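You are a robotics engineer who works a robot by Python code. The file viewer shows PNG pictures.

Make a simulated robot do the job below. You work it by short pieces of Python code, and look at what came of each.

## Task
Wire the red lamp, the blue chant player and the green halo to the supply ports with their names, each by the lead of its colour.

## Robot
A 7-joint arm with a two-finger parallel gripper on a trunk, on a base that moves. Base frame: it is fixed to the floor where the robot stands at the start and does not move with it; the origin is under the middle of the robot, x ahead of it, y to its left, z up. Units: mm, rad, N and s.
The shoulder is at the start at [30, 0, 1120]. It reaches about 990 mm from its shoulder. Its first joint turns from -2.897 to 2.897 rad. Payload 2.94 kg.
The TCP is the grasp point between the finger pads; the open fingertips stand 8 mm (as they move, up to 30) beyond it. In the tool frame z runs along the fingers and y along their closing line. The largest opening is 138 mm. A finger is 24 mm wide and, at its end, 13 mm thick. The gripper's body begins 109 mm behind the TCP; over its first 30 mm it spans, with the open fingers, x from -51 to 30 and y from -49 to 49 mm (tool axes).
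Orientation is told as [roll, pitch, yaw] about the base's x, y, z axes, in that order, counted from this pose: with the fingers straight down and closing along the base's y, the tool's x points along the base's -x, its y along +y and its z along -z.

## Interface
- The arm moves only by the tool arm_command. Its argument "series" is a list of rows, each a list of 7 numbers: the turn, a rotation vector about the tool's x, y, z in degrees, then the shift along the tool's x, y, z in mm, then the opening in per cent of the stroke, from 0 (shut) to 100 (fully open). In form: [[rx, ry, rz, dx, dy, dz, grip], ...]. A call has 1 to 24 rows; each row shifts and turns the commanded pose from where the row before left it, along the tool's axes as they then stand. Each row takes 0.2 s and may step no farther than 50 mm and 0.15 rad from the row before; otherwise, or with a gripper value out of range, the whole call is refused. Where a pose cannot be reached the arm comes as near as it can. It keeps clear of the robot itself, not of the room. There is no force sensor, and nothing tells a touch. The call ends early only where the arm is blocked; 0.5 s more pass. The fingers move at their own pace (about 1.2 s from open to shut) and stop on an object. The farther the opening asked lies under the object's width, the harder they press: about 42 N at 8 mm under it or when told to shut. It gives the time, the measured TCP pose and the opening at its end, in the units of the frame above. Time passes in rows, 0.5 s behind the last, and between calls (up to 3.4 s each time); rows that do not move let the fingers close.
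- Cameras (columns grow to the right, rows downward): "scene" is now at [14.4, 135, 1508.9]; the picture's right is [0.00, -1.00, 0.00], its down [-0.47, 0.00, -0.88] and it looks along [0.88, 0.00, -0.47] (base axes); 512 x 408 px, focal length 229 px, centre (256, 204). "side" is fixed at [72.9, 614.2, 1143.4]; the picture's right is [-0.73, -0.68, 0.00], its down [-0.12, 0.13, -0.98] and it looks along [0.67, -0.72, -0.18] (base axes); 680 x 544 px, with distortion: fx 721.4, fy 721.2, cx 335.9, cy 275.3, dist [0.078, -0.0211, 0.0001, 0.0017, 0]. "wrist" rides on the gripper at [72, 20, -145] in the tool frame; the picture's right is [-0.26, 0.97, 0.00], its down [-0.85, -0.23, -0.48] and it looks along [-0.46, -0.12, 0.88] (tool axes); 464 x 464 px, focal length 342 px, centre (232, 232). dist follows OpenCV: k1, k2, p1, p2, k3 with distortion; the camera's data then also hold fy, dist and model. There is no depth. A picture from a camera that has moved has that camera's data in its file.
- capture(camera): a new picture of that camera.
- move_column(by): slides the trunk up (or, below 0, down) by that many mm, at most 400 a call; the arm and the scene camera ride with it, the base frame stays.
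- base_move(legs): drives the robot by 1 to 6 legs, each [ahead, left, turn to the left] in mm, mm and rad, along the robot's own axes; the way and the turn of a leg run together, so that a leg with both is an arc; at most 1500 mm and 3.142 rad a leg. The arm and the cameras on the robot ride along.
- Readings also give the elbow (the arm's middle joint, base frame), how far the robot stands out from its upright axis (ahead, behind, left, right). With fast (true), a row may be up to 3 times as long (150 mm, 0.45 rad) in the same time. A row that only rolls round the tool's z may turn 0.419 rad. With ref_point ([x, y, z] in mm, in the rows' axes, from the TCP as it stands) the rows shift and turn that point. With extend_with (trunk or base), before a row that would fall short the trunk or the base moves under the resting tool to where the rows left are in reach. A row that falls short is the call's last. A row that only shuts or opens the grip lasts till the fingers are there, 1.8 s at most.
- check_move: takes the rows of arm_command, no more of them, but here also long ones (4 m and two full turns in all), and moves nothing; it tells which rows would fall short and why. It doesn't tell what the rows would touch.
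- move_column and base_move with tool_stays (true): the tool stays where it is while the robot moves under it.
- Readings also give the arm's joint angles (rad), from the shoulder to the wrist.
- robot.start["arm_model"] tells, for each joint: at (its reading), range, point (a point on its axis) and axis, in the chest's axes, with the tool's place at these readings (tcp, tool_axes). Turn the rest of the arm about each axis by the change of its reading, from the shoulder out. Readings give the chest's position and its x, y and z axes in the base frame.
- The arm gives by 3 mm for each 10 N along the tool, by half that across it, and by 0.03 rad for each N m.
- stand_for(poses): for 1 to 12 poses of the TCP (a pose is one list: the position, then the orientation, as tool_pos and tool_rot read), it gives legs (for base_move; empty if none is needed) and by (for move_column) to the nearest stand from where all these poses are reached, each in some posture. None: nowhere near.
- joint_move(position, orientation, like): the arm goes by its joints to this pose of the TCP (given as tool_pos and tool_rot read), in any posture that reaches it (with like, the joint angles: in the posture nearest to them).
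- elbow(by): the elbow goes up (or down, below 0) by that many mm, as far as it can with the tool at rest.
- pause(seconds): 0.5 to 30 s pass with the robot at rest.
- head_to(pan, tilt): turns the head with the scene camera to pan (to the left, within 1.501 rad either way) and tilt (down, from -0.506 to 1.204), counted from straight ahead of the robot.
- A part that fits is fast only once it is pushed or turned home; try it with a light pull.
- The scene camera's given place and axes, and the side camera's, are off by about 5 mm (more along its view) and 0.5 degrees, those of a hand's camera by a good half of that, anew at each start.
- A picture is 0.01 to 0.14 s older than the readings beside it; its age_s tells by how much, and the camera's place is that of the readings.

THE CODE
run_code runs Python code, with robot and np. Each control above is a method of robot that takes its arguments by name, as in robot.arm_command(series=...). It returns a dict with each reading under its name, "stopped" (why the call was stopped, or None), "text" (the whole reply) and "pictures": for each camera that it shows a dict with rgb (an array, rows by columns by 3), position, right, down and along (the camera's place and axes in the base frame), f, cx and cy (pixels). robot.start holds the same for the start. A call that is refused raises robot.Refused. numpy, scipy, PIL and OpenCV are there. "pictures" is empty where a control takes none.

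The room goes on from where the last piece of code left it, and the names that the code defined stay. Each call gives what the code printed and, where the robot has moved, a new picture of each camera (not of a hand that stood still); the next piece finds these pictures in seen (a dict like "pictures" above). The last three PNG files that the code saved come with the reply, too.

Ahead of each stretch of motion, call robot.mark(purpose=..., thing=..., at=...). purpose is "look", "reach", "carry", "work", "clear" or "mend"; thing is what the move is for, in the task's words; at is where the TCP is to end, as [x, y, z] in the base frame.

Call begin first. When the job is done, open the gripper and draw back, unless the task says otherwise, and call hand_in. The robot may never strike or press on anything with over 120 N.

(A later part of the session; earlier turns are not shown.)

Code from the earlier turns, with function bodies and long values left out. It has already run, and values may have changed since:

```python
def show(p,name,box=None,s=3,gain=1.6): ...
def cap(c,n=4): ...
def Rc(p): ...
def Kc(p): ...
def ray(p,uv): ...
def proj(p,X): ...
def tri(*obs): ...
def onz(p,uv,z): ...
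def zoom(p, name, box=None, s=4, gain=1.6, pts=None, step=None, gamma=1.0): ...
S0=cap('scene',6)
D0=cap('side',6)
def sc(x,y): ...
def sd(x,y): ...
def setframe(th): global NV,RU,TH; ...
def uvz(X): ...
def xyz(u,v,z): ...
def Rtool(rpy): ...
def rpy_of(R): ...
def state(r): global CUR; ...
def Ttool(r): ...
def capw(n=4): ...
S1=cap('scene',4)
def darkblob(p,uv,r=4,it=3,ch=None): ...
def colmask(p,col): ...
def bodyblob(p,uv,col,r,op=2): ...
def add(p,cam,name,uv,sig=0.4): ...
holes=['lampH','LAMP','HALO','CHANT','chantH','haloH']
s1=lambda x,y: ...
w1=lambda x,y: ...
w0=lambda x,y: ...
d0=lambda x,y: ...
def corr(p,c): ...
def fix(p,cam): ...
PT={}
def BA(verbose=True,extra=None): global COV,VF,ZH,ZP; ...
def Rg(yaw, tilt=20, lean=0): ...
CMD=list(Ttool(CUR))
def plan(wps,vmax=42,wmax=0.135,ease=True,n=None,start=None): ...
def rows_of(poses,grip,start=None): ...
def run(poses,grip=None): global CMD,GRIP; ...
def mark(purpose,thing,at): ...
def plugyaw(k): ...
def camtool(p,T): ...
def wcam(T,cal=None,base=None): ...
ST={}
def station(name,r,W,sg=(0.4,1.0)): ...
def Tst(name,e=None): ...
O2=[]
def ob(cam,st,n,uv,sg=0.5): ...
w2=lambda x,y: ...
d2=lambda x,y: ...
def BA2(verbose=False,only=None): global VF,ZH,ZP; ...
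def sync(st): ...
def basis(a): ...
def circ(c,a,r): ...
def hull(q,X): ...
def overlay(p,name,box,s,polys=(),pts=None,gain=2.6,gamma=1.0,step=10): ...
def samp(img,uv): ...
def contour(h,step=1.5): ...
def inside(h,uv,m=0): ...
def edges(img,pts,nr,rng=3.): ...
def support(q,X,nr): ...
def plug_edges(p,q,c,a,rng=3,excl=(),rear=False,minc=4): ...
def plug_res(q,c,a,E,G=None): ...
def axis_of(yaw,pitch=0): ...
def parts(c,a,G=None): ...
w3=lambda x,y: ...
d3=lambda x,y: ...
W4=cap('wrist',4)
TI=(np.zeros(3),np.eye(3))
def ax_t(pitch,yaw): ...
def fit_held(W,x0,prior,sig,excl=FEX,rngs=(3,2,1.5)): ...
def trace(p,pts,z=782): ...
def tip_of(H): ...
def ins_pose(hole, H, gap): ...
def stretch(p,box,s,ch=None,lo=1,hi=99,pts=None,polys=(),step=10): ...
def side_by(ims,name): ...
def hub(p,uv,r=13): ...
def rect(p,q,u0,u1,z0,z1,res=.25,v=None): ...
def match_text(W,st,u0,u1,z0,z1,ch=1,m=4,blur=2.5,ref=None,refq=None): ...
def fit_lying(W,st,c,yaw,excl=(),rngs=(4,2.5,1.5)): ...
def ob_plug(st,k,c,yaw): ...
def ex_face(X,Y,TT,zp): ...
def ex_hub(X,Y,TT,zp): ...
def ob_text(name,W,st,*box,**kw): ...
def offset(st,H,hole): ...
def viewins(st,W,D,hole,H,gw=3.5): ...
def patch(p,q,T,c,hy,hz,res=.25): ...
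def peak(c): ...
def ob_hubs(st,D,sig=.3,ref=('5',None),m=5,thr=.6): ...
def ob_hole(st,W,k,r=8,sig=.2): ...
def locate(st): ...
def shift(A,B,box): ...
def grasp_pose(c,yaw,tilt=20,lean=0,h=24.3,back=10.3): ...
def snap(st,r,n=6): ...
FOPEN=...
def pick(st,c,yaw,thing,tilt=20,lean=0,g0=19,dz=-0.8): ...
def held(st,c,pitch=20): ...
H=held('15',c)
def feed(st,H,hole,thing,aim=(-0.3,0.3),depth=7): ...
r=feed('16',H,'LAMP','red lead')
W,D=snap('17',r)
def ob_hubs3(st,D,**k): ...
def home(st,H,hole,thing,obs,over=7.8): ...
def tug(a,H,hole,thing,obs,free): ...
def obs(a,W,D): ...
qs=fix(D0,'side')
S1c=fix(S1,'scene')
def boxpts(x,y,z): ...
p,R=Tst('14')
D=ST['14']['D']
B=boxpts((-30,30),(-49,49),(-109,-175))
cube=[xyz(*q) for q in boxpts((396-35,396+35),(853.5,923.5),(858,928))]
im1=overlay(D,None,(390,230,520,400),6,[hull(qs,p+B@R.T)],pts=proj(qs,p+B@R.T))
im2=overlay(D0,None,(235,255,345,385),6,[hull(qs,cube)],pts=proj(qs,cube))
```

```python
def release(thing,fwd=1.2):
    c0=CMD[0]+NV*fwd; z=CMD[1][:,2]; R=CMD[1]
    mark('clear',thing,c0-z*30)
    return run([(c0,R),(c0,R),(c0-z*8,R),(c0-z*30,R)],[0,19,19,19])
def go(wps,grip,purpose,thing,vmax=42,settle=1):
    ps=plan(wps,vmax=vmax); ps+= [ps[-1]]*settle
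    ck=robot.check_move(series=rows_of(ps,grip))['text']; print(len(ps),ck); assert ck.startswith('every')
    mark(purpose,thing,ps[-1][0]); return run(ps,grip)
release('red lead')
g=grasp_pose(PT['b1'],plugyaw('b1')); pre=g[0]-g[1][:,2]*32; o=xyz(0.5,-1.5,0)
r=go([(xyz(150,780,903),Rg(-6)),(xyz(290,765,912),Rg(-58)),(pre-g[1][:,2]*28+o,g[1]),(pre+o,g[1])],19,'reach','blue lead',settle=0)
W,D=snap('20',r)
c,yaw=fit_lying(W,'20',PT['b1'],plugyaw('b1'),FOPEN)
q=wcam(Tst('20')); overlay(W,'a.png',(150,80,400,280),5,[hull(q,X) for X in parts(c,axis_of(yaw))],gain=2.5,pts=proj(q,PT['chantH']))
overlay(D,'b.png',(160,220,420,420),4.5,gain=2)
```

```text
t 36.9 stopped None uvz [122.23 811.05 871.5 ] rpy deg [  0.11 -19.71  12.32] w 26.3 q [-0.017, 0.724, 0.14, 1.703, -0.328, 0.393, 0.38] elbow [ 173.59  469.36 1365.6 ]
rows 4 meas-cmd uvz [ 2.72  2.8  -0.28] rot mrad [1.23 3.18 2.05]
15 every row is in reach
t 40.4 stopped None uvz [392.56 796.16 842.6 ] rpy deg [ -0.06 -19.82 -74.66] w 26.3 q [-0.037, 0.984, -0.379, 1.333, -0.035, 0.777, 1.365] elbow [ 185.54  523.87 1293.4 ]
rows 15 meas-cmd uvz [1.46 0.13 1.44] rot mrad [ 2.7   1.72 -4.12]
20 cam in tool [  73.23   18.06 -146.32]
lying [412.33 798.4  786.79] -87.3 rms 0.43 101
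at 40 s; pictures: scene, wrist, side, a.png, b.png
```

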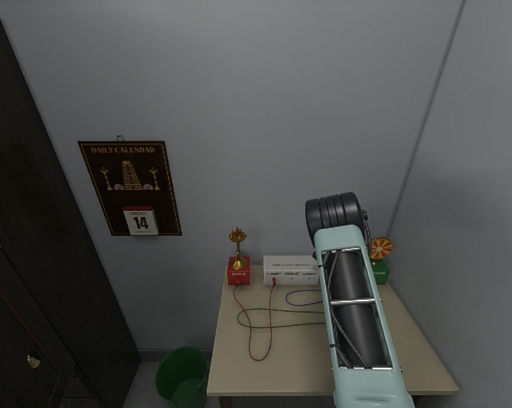

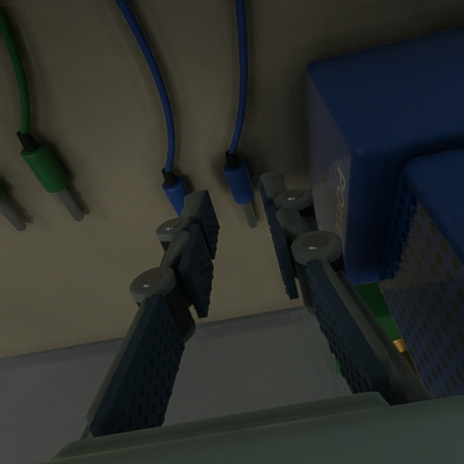

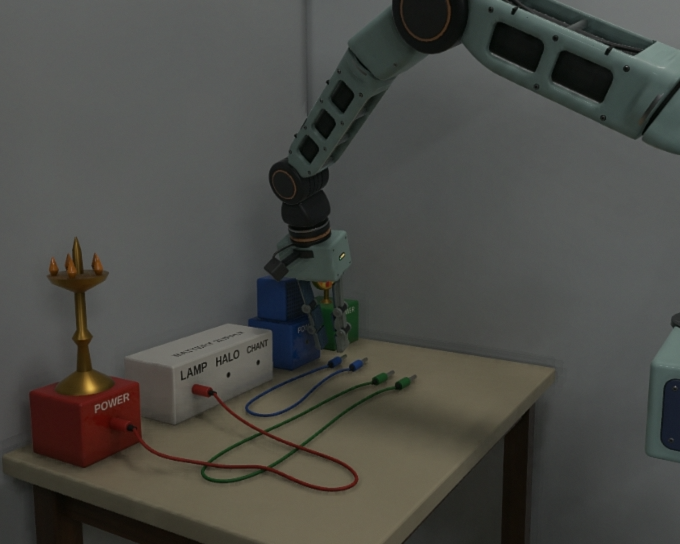

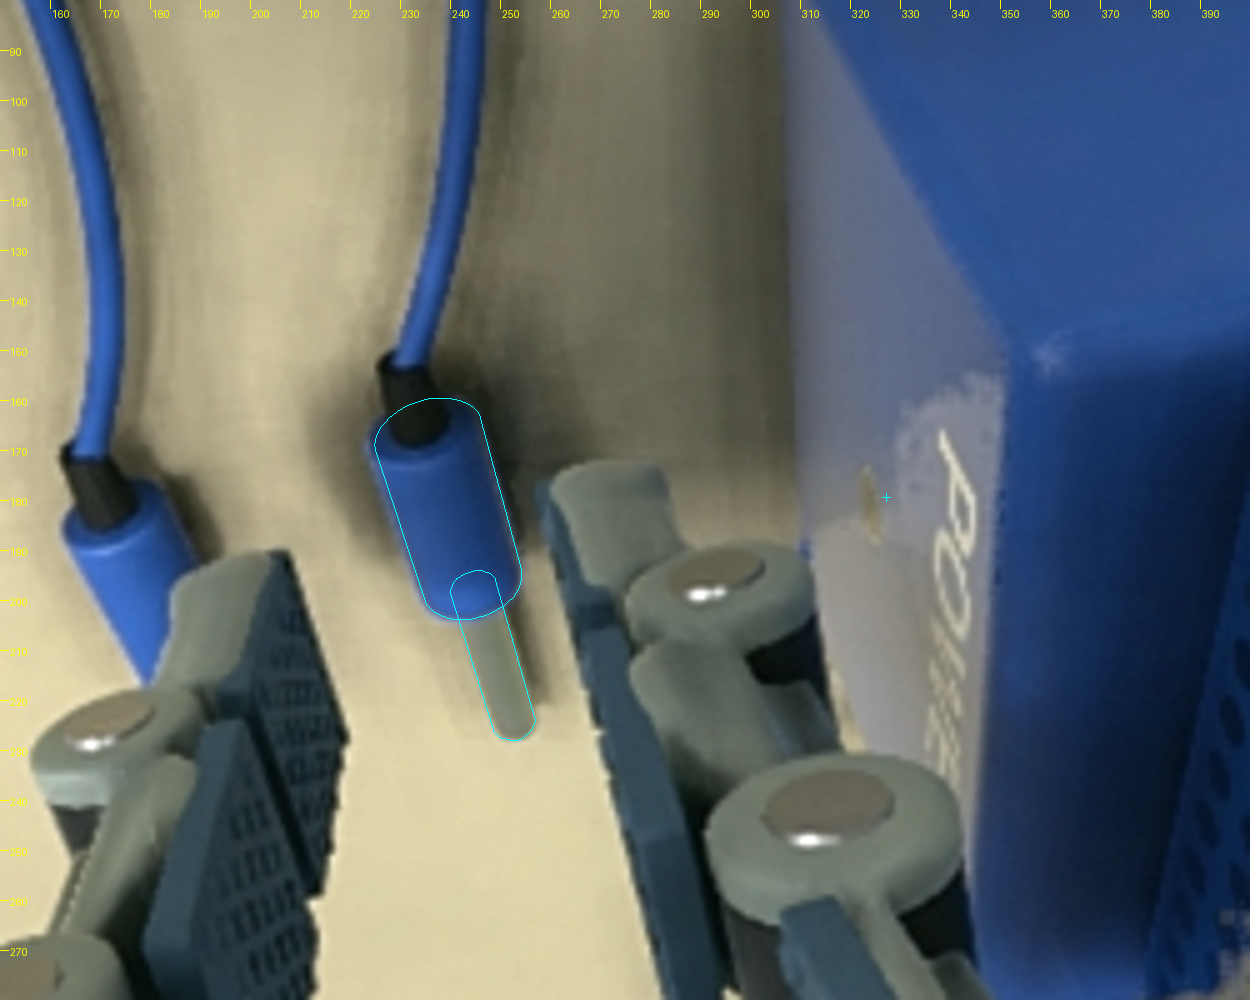

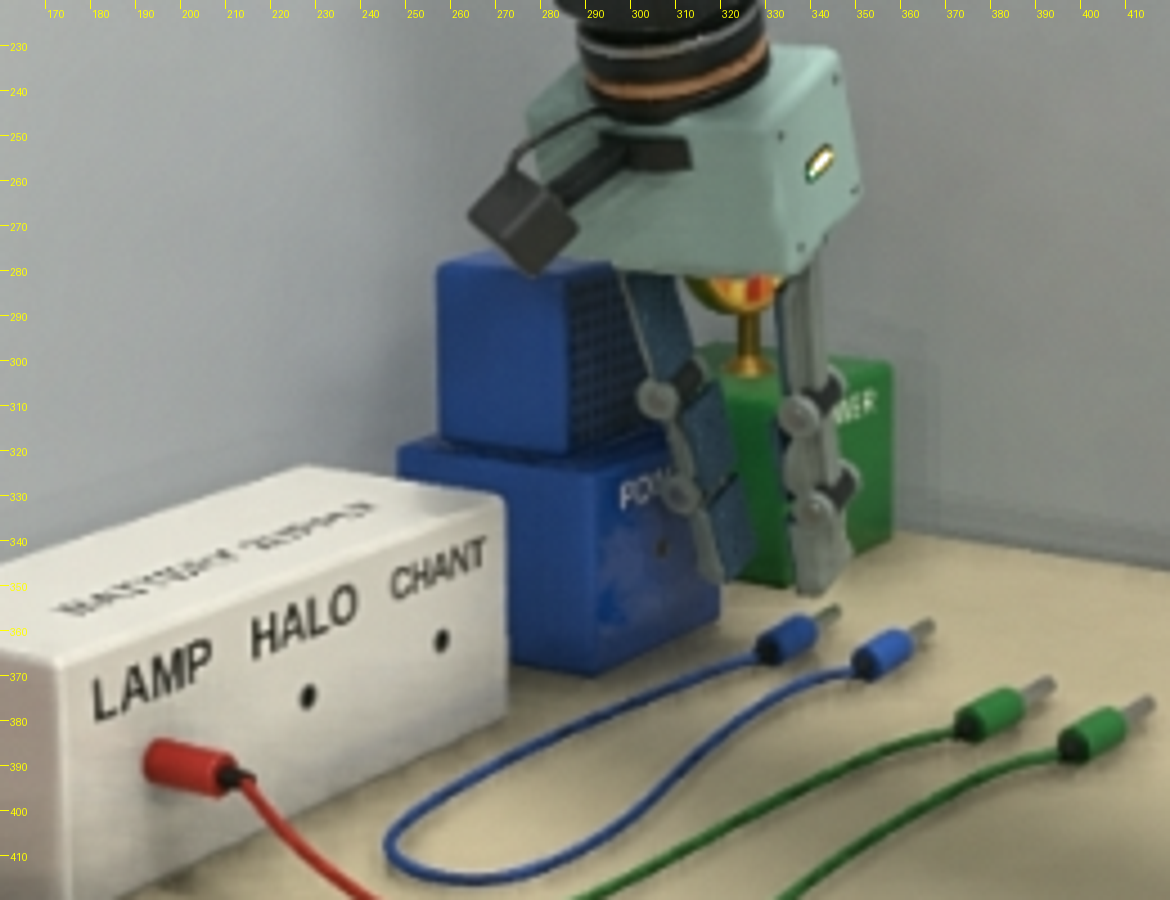

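```python
ob_plug('20','b1',c,yaw); ob('wrist','20','chantH',(324.3,180.8),.6)
ob_plug('20','g1',*fit_lying(W,'20',PT['g1'],plugyaw('g1')))
ob_hubs_skip=None
locate('20'); q=wcam(Tst('20'))
print('cube top front edge',uvz(onz(q,(407,168),925)),uvz(onz(q,(464,268),925)))
c,yaw=fit_lying(W,'20',PT['b1'],plugyaw('b1'),FOPEN)
g=grasp_pose(c,-87); print('body corners',np.array([uvz(g[0]+g[1]@b) for b in boxpts((-30,30),(49,),(-109,))]))
```

```text
lying [373.37 693.81 786.79] -94.4 rms 0.51 131
located 20 [390.26 795.98 844.47] e [0.24 1.88 1.45 0.52 0.07 0.49] cost 21.8 true-cmd [-0.84 -0.05  3.31]
cube top front edge [300.59 823.54 925.  ] [323.94 836.44 925.  ]
lying [411.92 799.04 786.79] -87.4 rms 0.49 99
body corners [[390.   846.96 923.77]
 [333.69 844.01 903.25]]
at 40 s; pictures: none, as the robot has not moved
```

```python
O2[:]=[o for o in O2 if not(o[1]=='20' and o[2].startswith('g1'))]
ST['20']['e']*=0; locate('20'); q=wcam(Tst('20'))
print('cube bottom front edge',uvz(onz(q,(405,172),858)),uvz(onz(q,(380,278),858)))
cg,yg=fit_lying(W,'20',PT['g1'],plugyaw('g1'))
c,yaw=fit_lying(W,'20',PT['b1'],plugyaw('b1'),FOPEN)
cube=[xyz(*q_) for q_ in boxpts((361,431),(857,),(858,925))]
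side_by([overlay(W,None,(0,110,110,240),6,[hull(q,X) for X in parts(cg,axis_of(yg))+parts(PT['g1'],axis_of(plugyaw('g1')))],gain=3),overlay(W,None,(290,40,464,420),2.5,[hull(q,cube)],gain=3,step=20)],'a.png')
```

```text
located 20 [391.29 796.05 843.37] e [ 0.52  0.89  0.36 -0.01  0.12  0.29] cost 5.9 true-cmd [0.19 0.02 2.22]
cube bottom front edge [364.23 861.71 858.  ] [433.93 861.15 858.  ]
lying [372.86 694.25 786.79] -94.4 rms 0.53 131
lying [411.92 799.08 786.79] -87.3 rms 0.45 101
at 40 s; pictures: a.png
```

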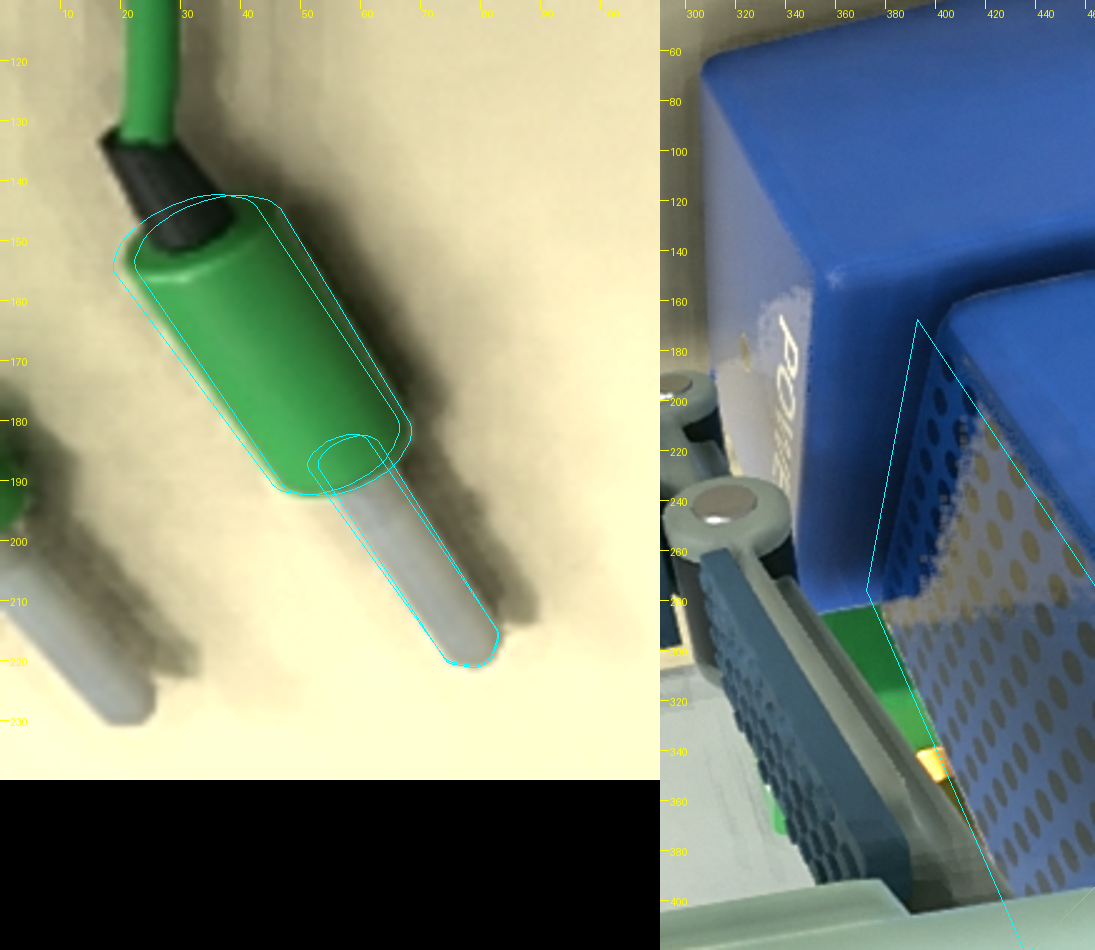

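```python
r=pick('20',c-NV*0.3,-86.9,'blue lead',dz=0.2); W,D=snap('21',r)
H2=H.copy(); H=held('21',c)
print('vs first',shift(W4,W,(221,175,246,200)),shift(W4,W,(232,222,250,260)))
q=wcam(TI); side_by([overlay(W,None,(205,160,285,280),7,[hull(q,X) for X in parts(H[:3],ax_t(*H[3:]))],gain=3),overlay(D,None,(300,315,370,385),10)],'a.png')
```

```text
move [ 10.35   2.18 -32.09]
t 42.5 stopped None uvz [402.73 799.7  810.7 ] rpy deg [  0.   -20.05 -74.66] w 13.9 q [-0.014, 1.058, -0.374, 1.295, -0.026, 0.738, 1.363] elbow [ 191.98  534.76 1269.7 ]
rows 7 meas-cmd uvz [1.29 1.49 1.63] rot mrad [ 1.36  0.93 -3.13]
21 cam in tool [  74.55   18.69 -144.31]
expected [-1.53 -0.75 25.12]
held [-0.46 -0.12 24.84 19.94  1.66] tip [-39.86   1.1   39.14] n [25, 17] rms 0.5728538359094829
vs first [-0.36 -0.38  0.23] [ 0.81 -0.84  0.83]
at 43 s; pictures: scene, wrist, side, a.png
```

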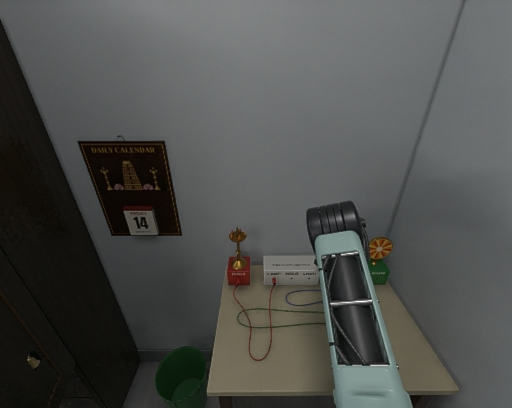

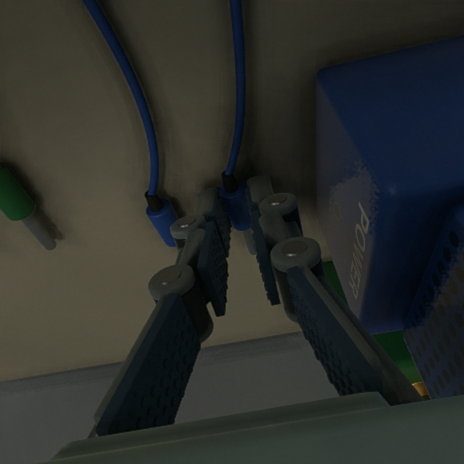

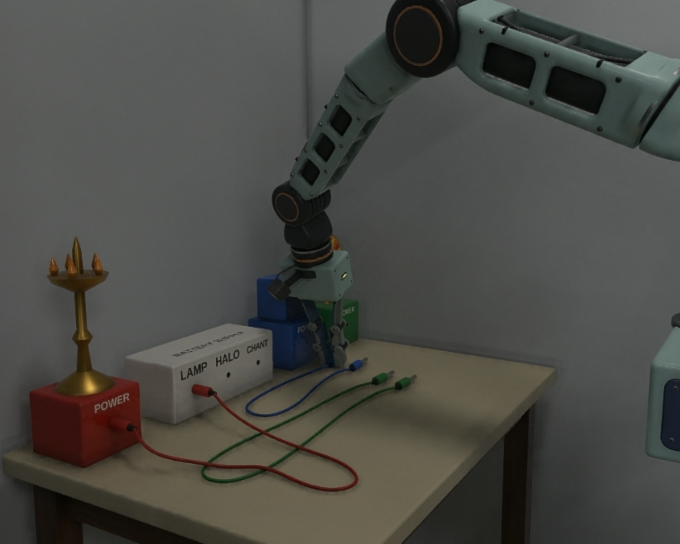

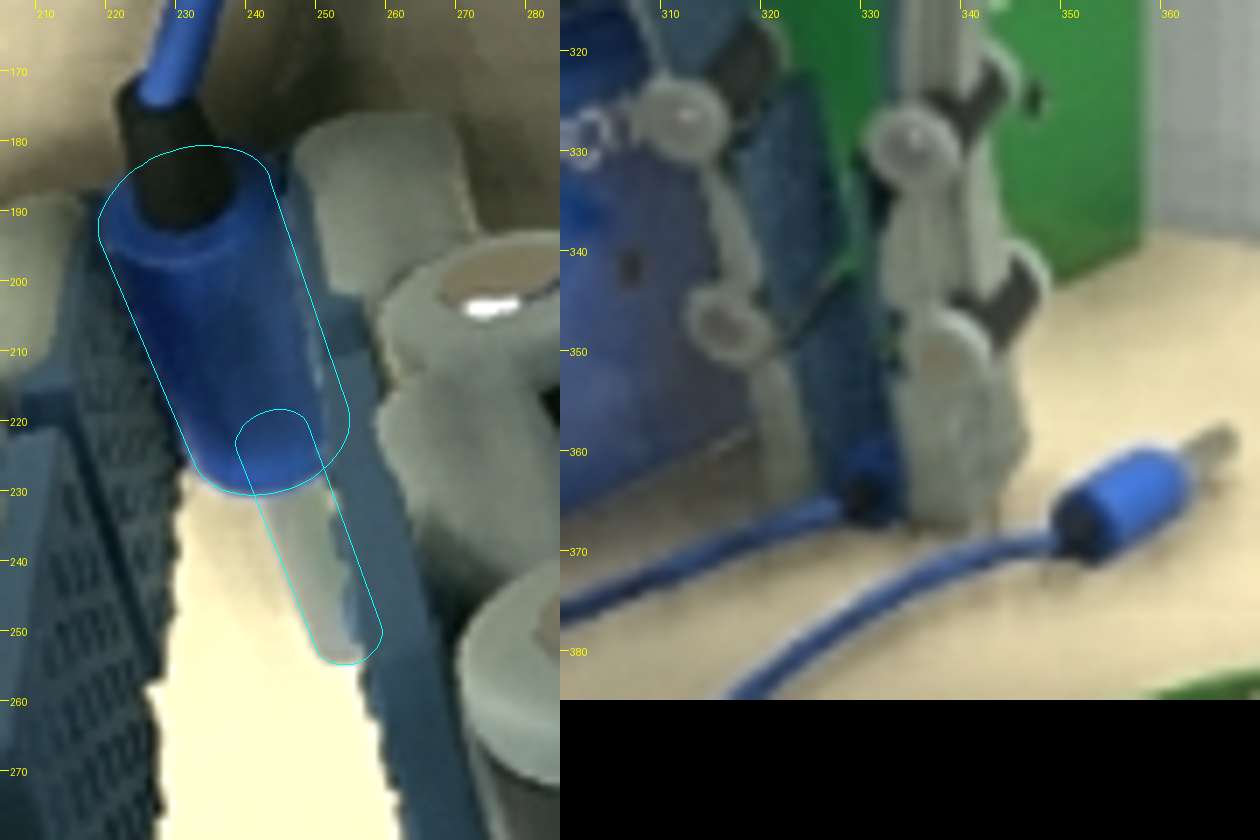

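```python
H=np.array([-1.0,-0.1,26.0,20,0.8])
g=ins_pose('CHANT',H,8); o=xyz(-1,-2,0.3)
r=go([(CMD[0]+xyz(-12,-6,42),CMD[1]),(xyz(325,765,880),Rg(-48)),(xyz(266,762,856),Rg(-5)),(g[0]+o,g[1])],0,'carry','blue lead',vmax=30)
W,D=snap('22',r,8)
ob_hubs3('22',D); locate('22')
viewins('22',W,D,'CHANT',H,2.2); offset('22',H,'CHANT')
```

```text
17 every row is in reach
t 46.2 stopped None uvz [263.17 784.36 844.4 ] rpy deg [  0.   -19.71  11.23] w 13.9 q [0.354, 0.745, 0.258, 1.794, -0.38, 0.298, 0.161] elbow [ 270.16  455.61 1363.2 ]
rows 17 meas-cmd uvz [3.92 2.55 1.03] rot mrad [-0.99  4.97 -2.32]
22 cam in tool [  73.42   20.86 -144.63]
#h1+ 0.81 1.83 -1.46; #h2+ 0.83 2.0 -2.03; #h1- 0.46 3.01 -1.99; #h2- 0.53 3.01 -2.65; 
located 22 [262.3  784.57 844.88] e [ 0.51  0.24  0.9   0.04  0.12 -0.03] cost 1.6 true-cmd [3.06 2.76 1.51]
tip-hole uvz [ 2.12 -7.35  1.57] axis deg right,up [ 0.1  -0.27]
at 46 s; pictures: scene, wrist, side, a.png, b.png
```

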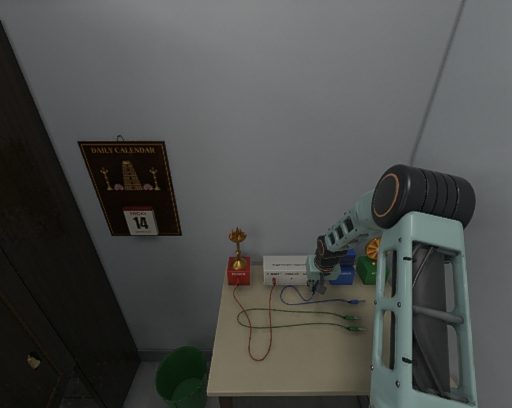

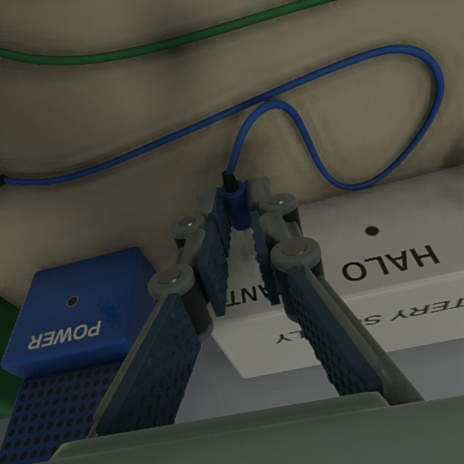

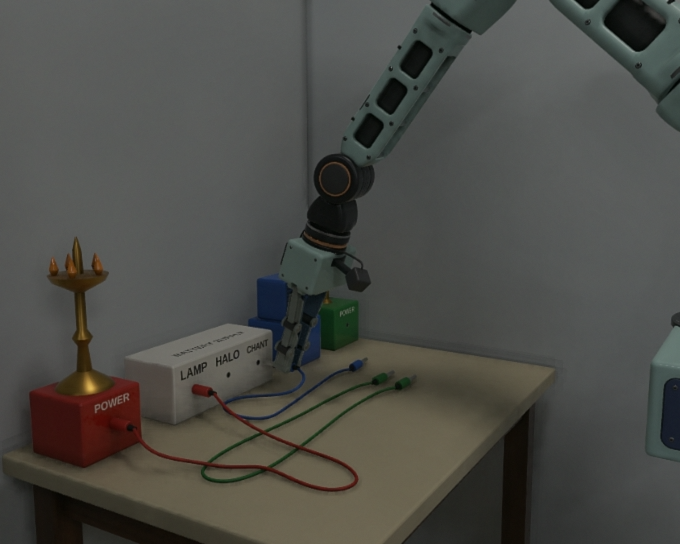

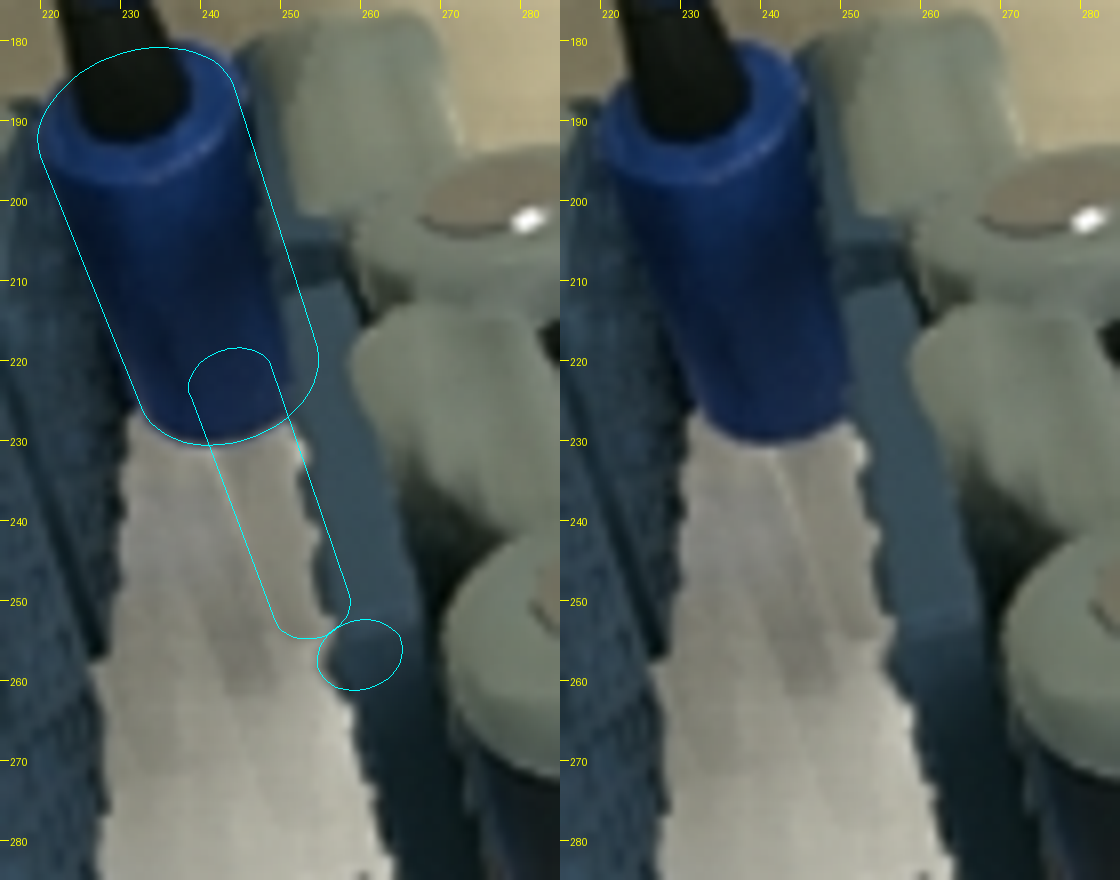

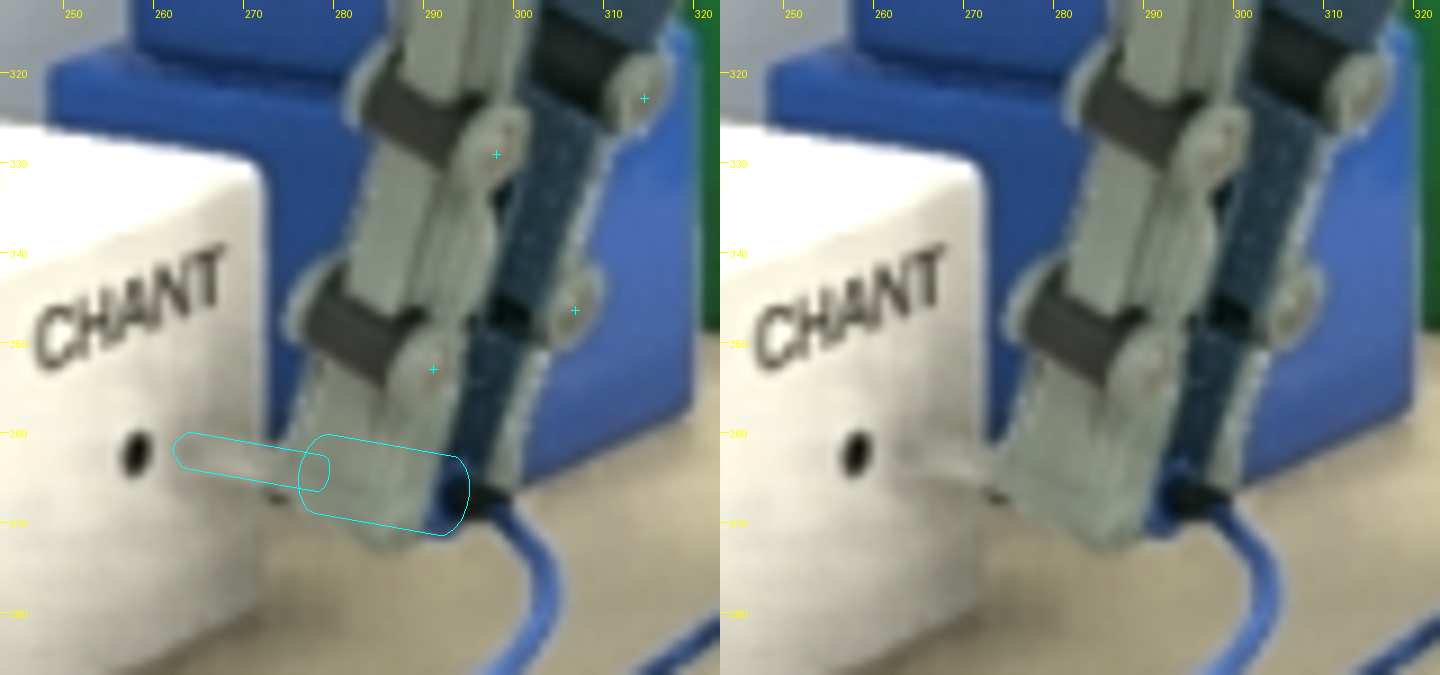

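```python
ob_hole('22',W,'HALO'); 
u=proj(wcam(Tst('22')),PT['chantH'])[0]
def ringblob(W,u,r=8):
    # dark core inside a bright ring on a coloured face
    a=W['rgb'].astype(float); best=None; A=np.linspace(0,2*np.pi,32,endpoint=False)
    return darkblob(W,u,r)
def fit_hole(W,st,k,excl=(),sig=.25,r0=3.25,add=True,rng=3):
    q=wcam(Tst(st)); g=W['rgb'].astype(float); best=[]
    cin=proj(q,circ(PT[k],NV,r0-.8)); cout=proj(q,circ(PT[k],NV,r0+.6)); c0=proj(q,PT[k])[0]
    ok=np.ones(len(cin),bool)
    for e in excl: ok&=~inside(e,cout,1.)
    S=np.arange(-rng,rng+.01,.25); M=np.zeros((len(S),len(S)))
    for j,dv in enumerate(S):
        for i,du in enumerate(S): M[j,i]=(samp(g,cout[ok]+[du,dv])-samp(g,cin[ok]+[du,dv])).mean()
    i,j,_=peak(M); d=np.array([i,j])*.25-rng; print(k,c0+d,d,round(M.max(),1),ok.sum())
    if add: ob('wrist',st,k,c0+d,sig)
    return c0+d
fit_hole(W,'22','HALO',add=False); fit_hole(W,'22','chantH')
BA2(2,only=holes)
H=fit_held(W,H,lambda x:np.array([x[3]-20,x[1],x[4],x[2]-26.6]),[.4,.4,1,.2],rngs=(1.5,1.2))
H=fit_held(ST['21']['W'],H,lambda x:np.array([x[3]-20,x[1],x[4],x[2]-26.6]),[.4,.4,1,.2],rngs=(1.5,1.2))
offset('22',H,'CHANT'); viewins('22',W,D,'CHANT',H,2.2)
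p,R=Tst('22'); qs=fix(D0,'side'); pl=[hull(qs,X) for X in parts(p+R@H[:3],R@ax_t(*H[3:]))]
side_by([stretch(D,(250,350,302,378),14,None,2,98,polys=pl),stretch(D,(250,350,302,378),14,None,30,98)],'c.png')
```

```text
HALO [372.04 231.01] [1.48 0.3 ]
HALO [371.91 231.02] [1.36 0.31] 42.3 48
chantH [ 72.47 301.37] [ 0.91 -0.11] 30.2 48
cost 60.7 569 TH 12.12 VF,ZH,ZP,fw [843.24 819.53 787.03  11.79] sd [1.44 0.58 0.71 0.72 0.13]
{'wrist': array([-2.48,  0.02,  2.49, -5.64,  3.66,  0.35]), 'side': array([ 2.57,  3.73,  0.86, -3.92,  4.16, -3.2 ]), 'scene': array([-2.43,  3.58, -7.39,  3.4 , -0.03, -0.14])} [0.23 0.4  0.62 1.36 1.22 0.92]
fingers {'a': array([15.77, 28.19]), 'o': array([69.79,  7.62]), 'b': array([13.68, 27.67])}
CHANT [259.42 843.25 819.54] [0.51 0.4  0.72]
HALO [189.25 843.33 819.58] [0.5  0.3  0.72]
LAMP [119.21 843.13 819.53] [0.53 0.32 0.72]
chantH [394.55 843.18 819.52] [0.55 0.51 0.72]
haloH [529.87 843.27 819.5 ] [0.67 0.7  0.73]
lampH [-20.75 843.27 819.52] [0.59 0.37 0.72]
#h1+ [12.84 20.32 -9.42] [0.29 0.14 0.72]
#h1- [ 12.88 -20.09  -9.46] [0.29 0.15 0.73]
#h2+ [ 12.84  21.21 -49.09] [0.3  0.13 0.69]
#h2- [ 12.82 -21.13 -49.16] [0.3  0.17 0.71]
#rear [11.02  0.23 21.68] [0.45 0.3  1.03]
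{'19': [-0.1, -0.1, -0.2, -0.1, 0.3, -0.8], '20': [0.6, 0.6, -0.0, 0.0, 0.0, 0.0], '21': [-0.0, 0.0, 0.0, 0.0, 0.0, 0.0], '22': [0.4, -0.1, 0.8, -0.4, 0.2, -0.1]}
('side', '22', {'#h1+': [0.2, -0.0], '#h2+': [0.1, 0.3]})
('wrist', '22', {'HALO': [-0.0, -0.0], 'chantH': [-0.1, 0.0]})
held [-1.35 -0.31 26.57 19.84  1.36] tip [-40.78   0.69  40.8 ] n [25, 18] rms 0.6242298989075201
held [-1.48 -0.36 26.58 19.92  1.78] tip [-40.88   0.95  40.86] n [26, 18] rms 0.3780503547705896
tip-hole uvz [ 2.41 -6.42  0.58] axis deg right,up [-0.92 -0.2 ]
at 46 s; pictures: a.png, b.png, c.png
```

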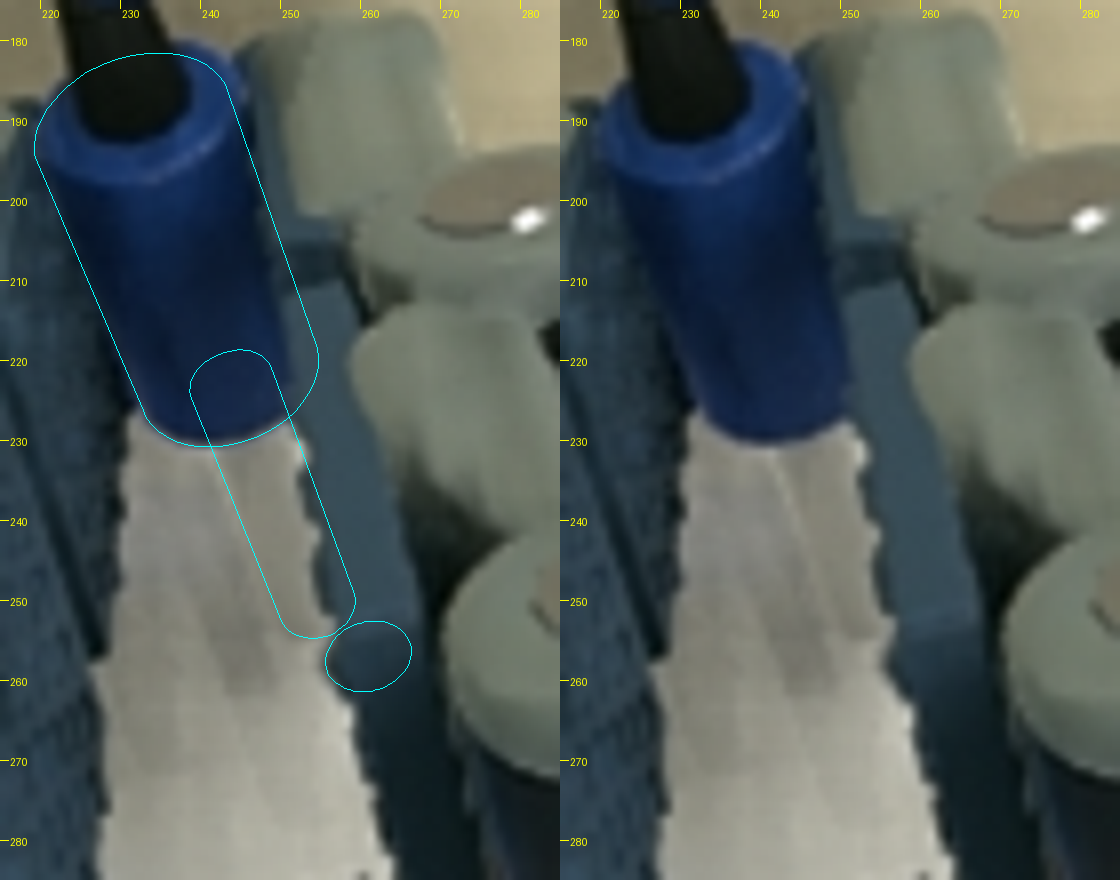

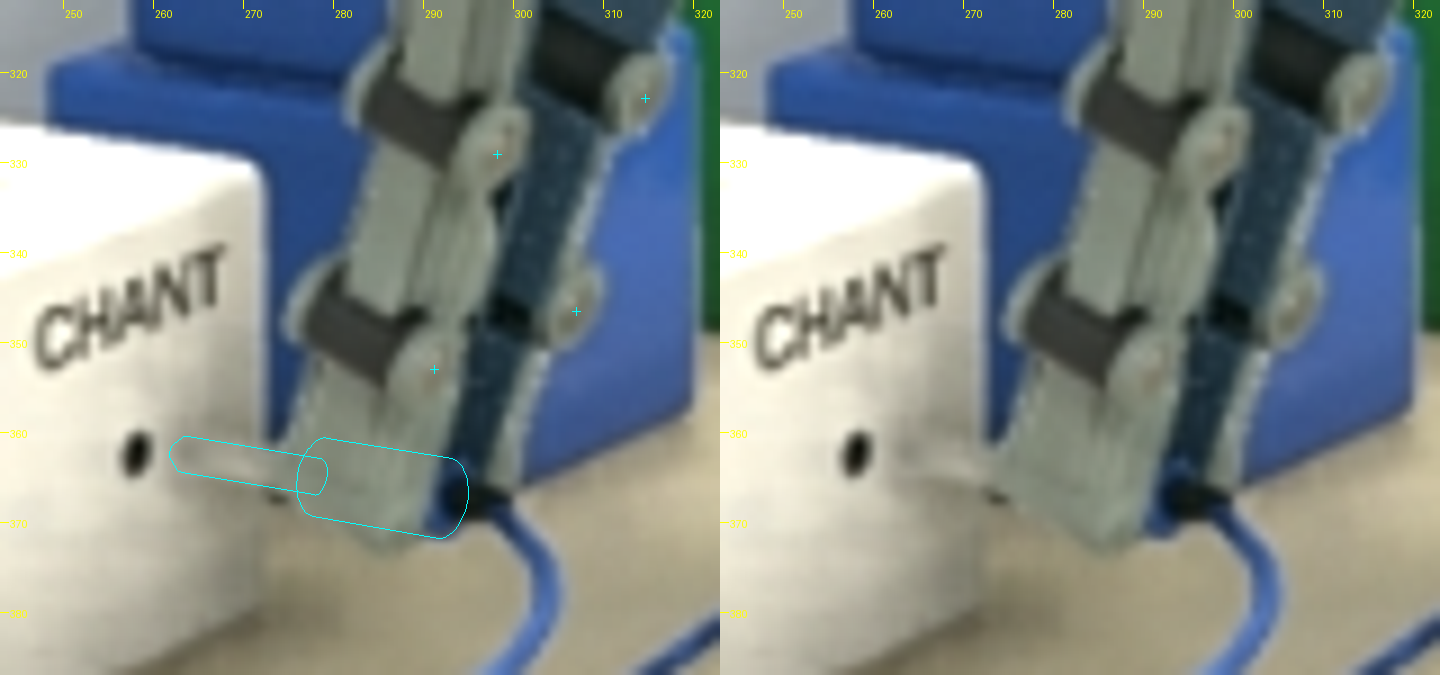

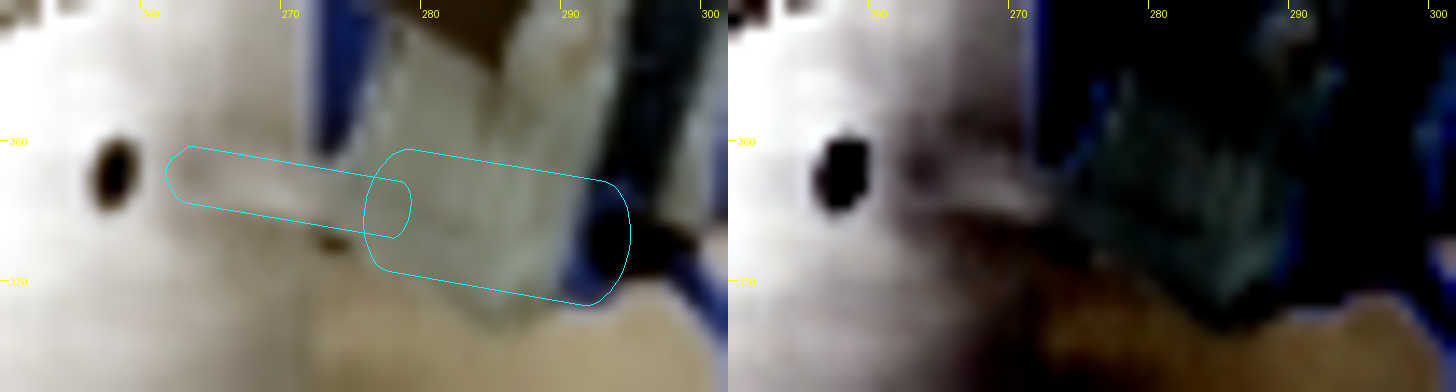

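```python
H=np.array([-1.4,-0.2,26.6,19.9,1.2])
r=feed('22',H,'CHANT','blue lead',aim=(0.0,0.2)); W,D=snap('23',r)
def obs(a,W,D): ob_hubs3(a,D); ob_hole(a,W,'HALO'); fit_hole(W,a,'chantH')
obs('23',W,D); locate('23'); offset('23',H,'CHANT')
print('plug in grip',shift(ST['22']['W'],W,(221,177,246,202)))
viewins('23',W,D,'CHANT',H,2.2)
```

```text
tip-hole uvz [ 2.67 -6.47  0.55] axis deg right,up [-0.34 -0.17]
t 47.5 stopped None uvz [258.38 792.51 842.5 ] rpy deg [  0.11 -19.48  11.34] w 13.9 q [0.337, 0.77, 0.255, 1.752, -0.379, 0.319, 0.166] elbow [ 263.25  461.82 1357.2 ]
rows 6 meas-cmd uvz [ 2.38 -2.96 -0.52] rot mrad [0.06 9.26 0.36]
23 cam in tool [  71.5    19.99 -145.64]
#h1+ 0.73 1.26 -0.06; #h2+ 0.89 0.99 -0.23; #h1- 0.37 1.92 0.17; #h2- 0.65 1.55 -0.43; 
HALO [367.08 226.31] [-0.08  0.04]
chantH [ 58.78 299.51] [-0.39 -0.39] 29.7 48
located 23 [258.09 793.12 842.72] e [ 0.27  0.2  -0.09 -1.05 -0.08  0.18] cost 1.3 true-cmd [ 2.08 -2.35 -0.3 ]
tip-hole uvz [-1.3   1.97 -1.77] axis deg right,up [-0.37 -0.46]
plug in grip [-0.01  0.01  1.  ]
at 48 s; pictures: scene, wrist, side, a.png, b.png
```

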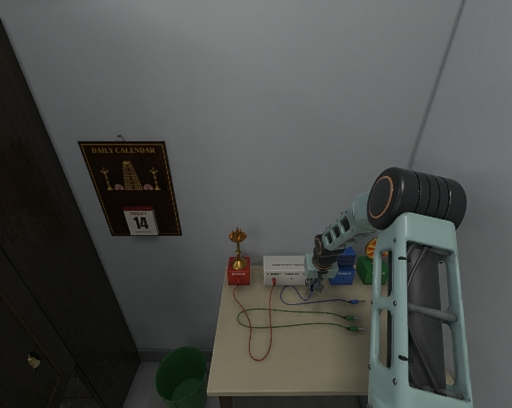

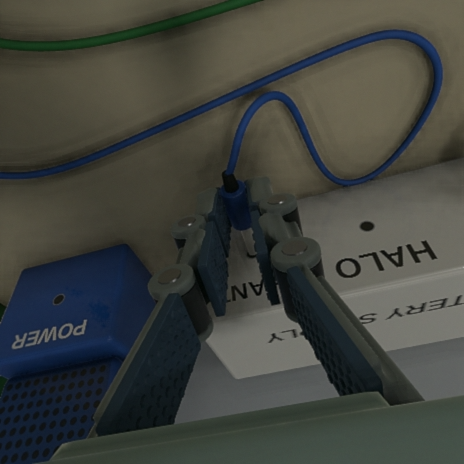

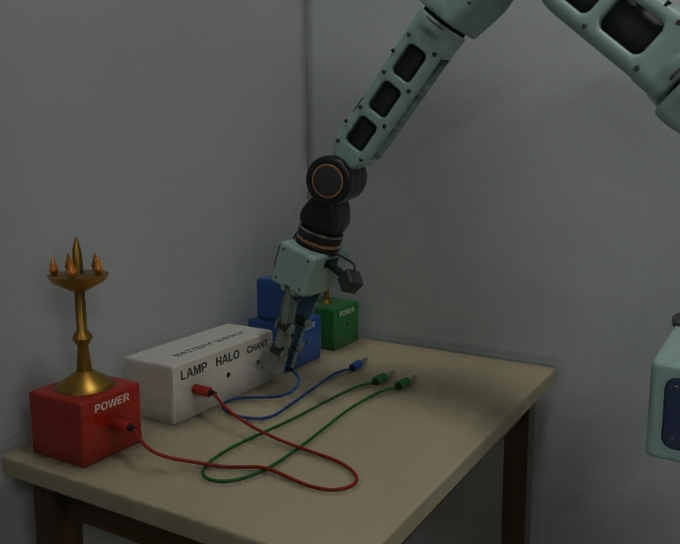

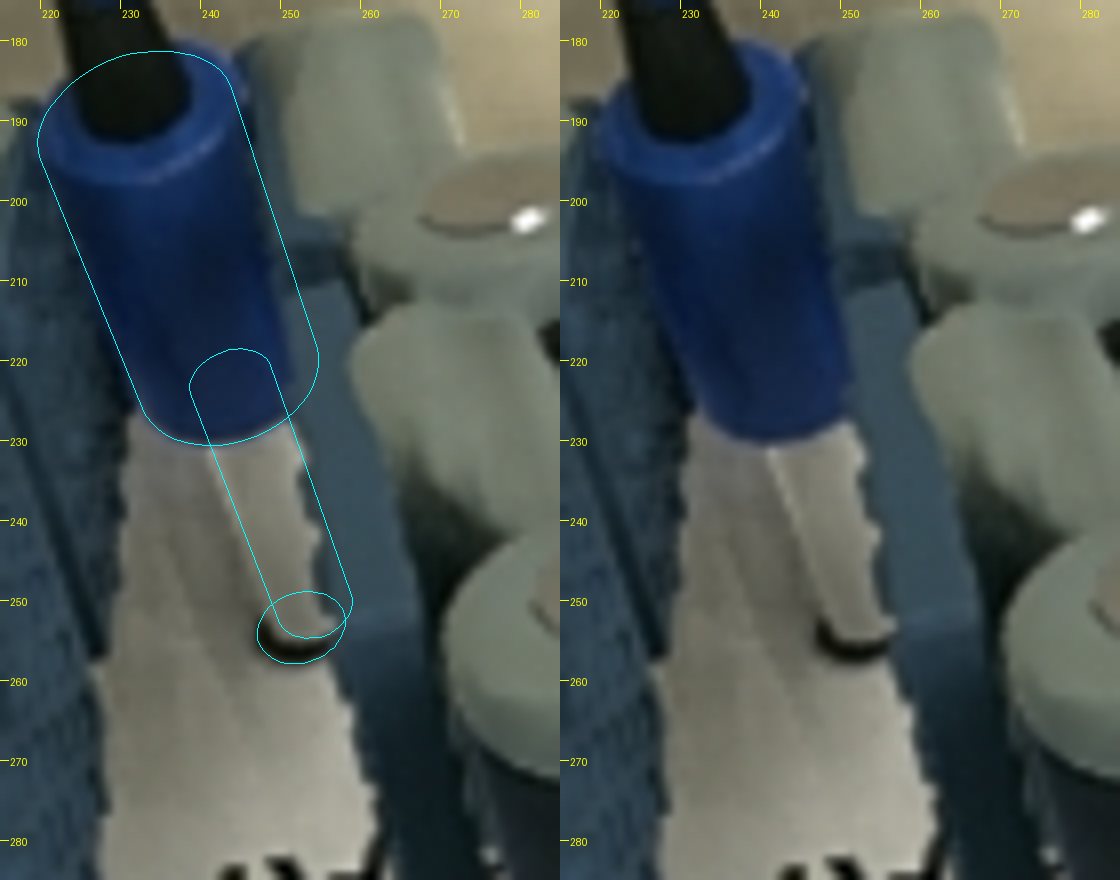

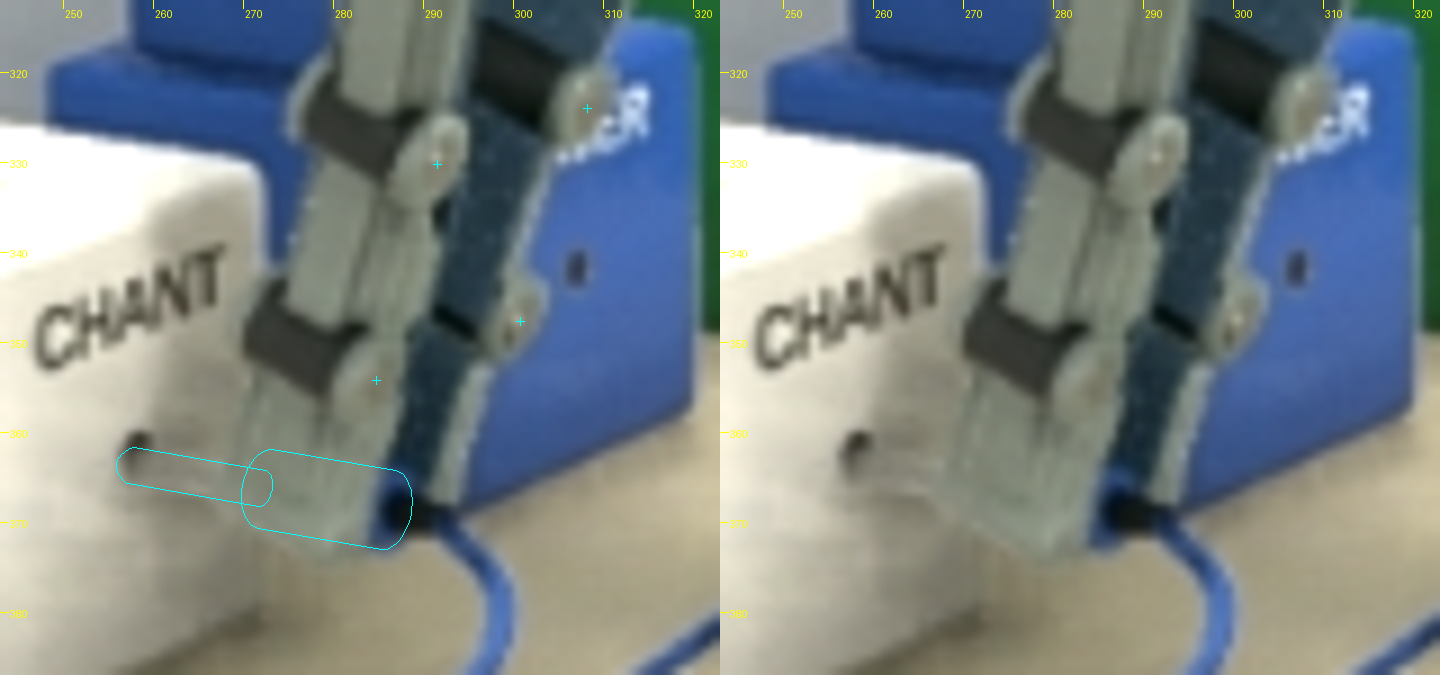

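```python
c0=CMD[0].copy(); d=xyz(1.3,-5.5,1.7)
mark('mend','blue lead',Tst('23')[0]+xyz(1.3,-0.5,1.7))
r=run([(c0+xyz(0.3,-4,0.4),CMD[1]),(c0+d,CMD[1])],0); W,D=snap('24',r)
obs('24',W,D); locate('24'); offset('24',H,'CHANT')
print('plug in grip',shift(ST['22']['W'],W,(221,177,246,202)))
viewins('24',W,D,'CHANT',H,2.2)
```

```text
t 48.2 stopped None uvz [259.94 791.67 843.6 ] rpy deg [  0.06 -20.    11.4 ] w 13.9 q [0.34, 0.759, 0.253, 1.768, -0.379, 0.304, 0.166] elbow [ 265.87  461.15 1357.  ]
rows 2 meas-cmd uvz [ 2.63  1.7  -1.12] rot mrad [0.91 0.25 1.02]
24 cam in tool [  71.72   21.65 -144.31]
#h1+ 0.86 2.96 -0.55; #h2+ 0.86 3.19 -0.98; #h1- 0.33 3.45 -0.35; #h2- 0.68 3.59 -0.98; 
HALO [367.3  224.74] [-0.39 -0.76]
chantH [ 59.88 297.8 ] [-0.76 -0.42] 28.6 48
located 24 [258.6  792.98 843.31] e [ 0.72  0.49 -0.01 -0.43  0.18 -1.03] cost 4.0 true-cmd [ 1.29  3.01 -1.41]
tip-hole uvz [-0.8   2.07 -0.66] axis deg right,up [-0.4   0.12]
plug in grip [-0.02 -0.01  1.  ]
at 48 s; pictures: scene, wrist, side, a.png, b.png
```

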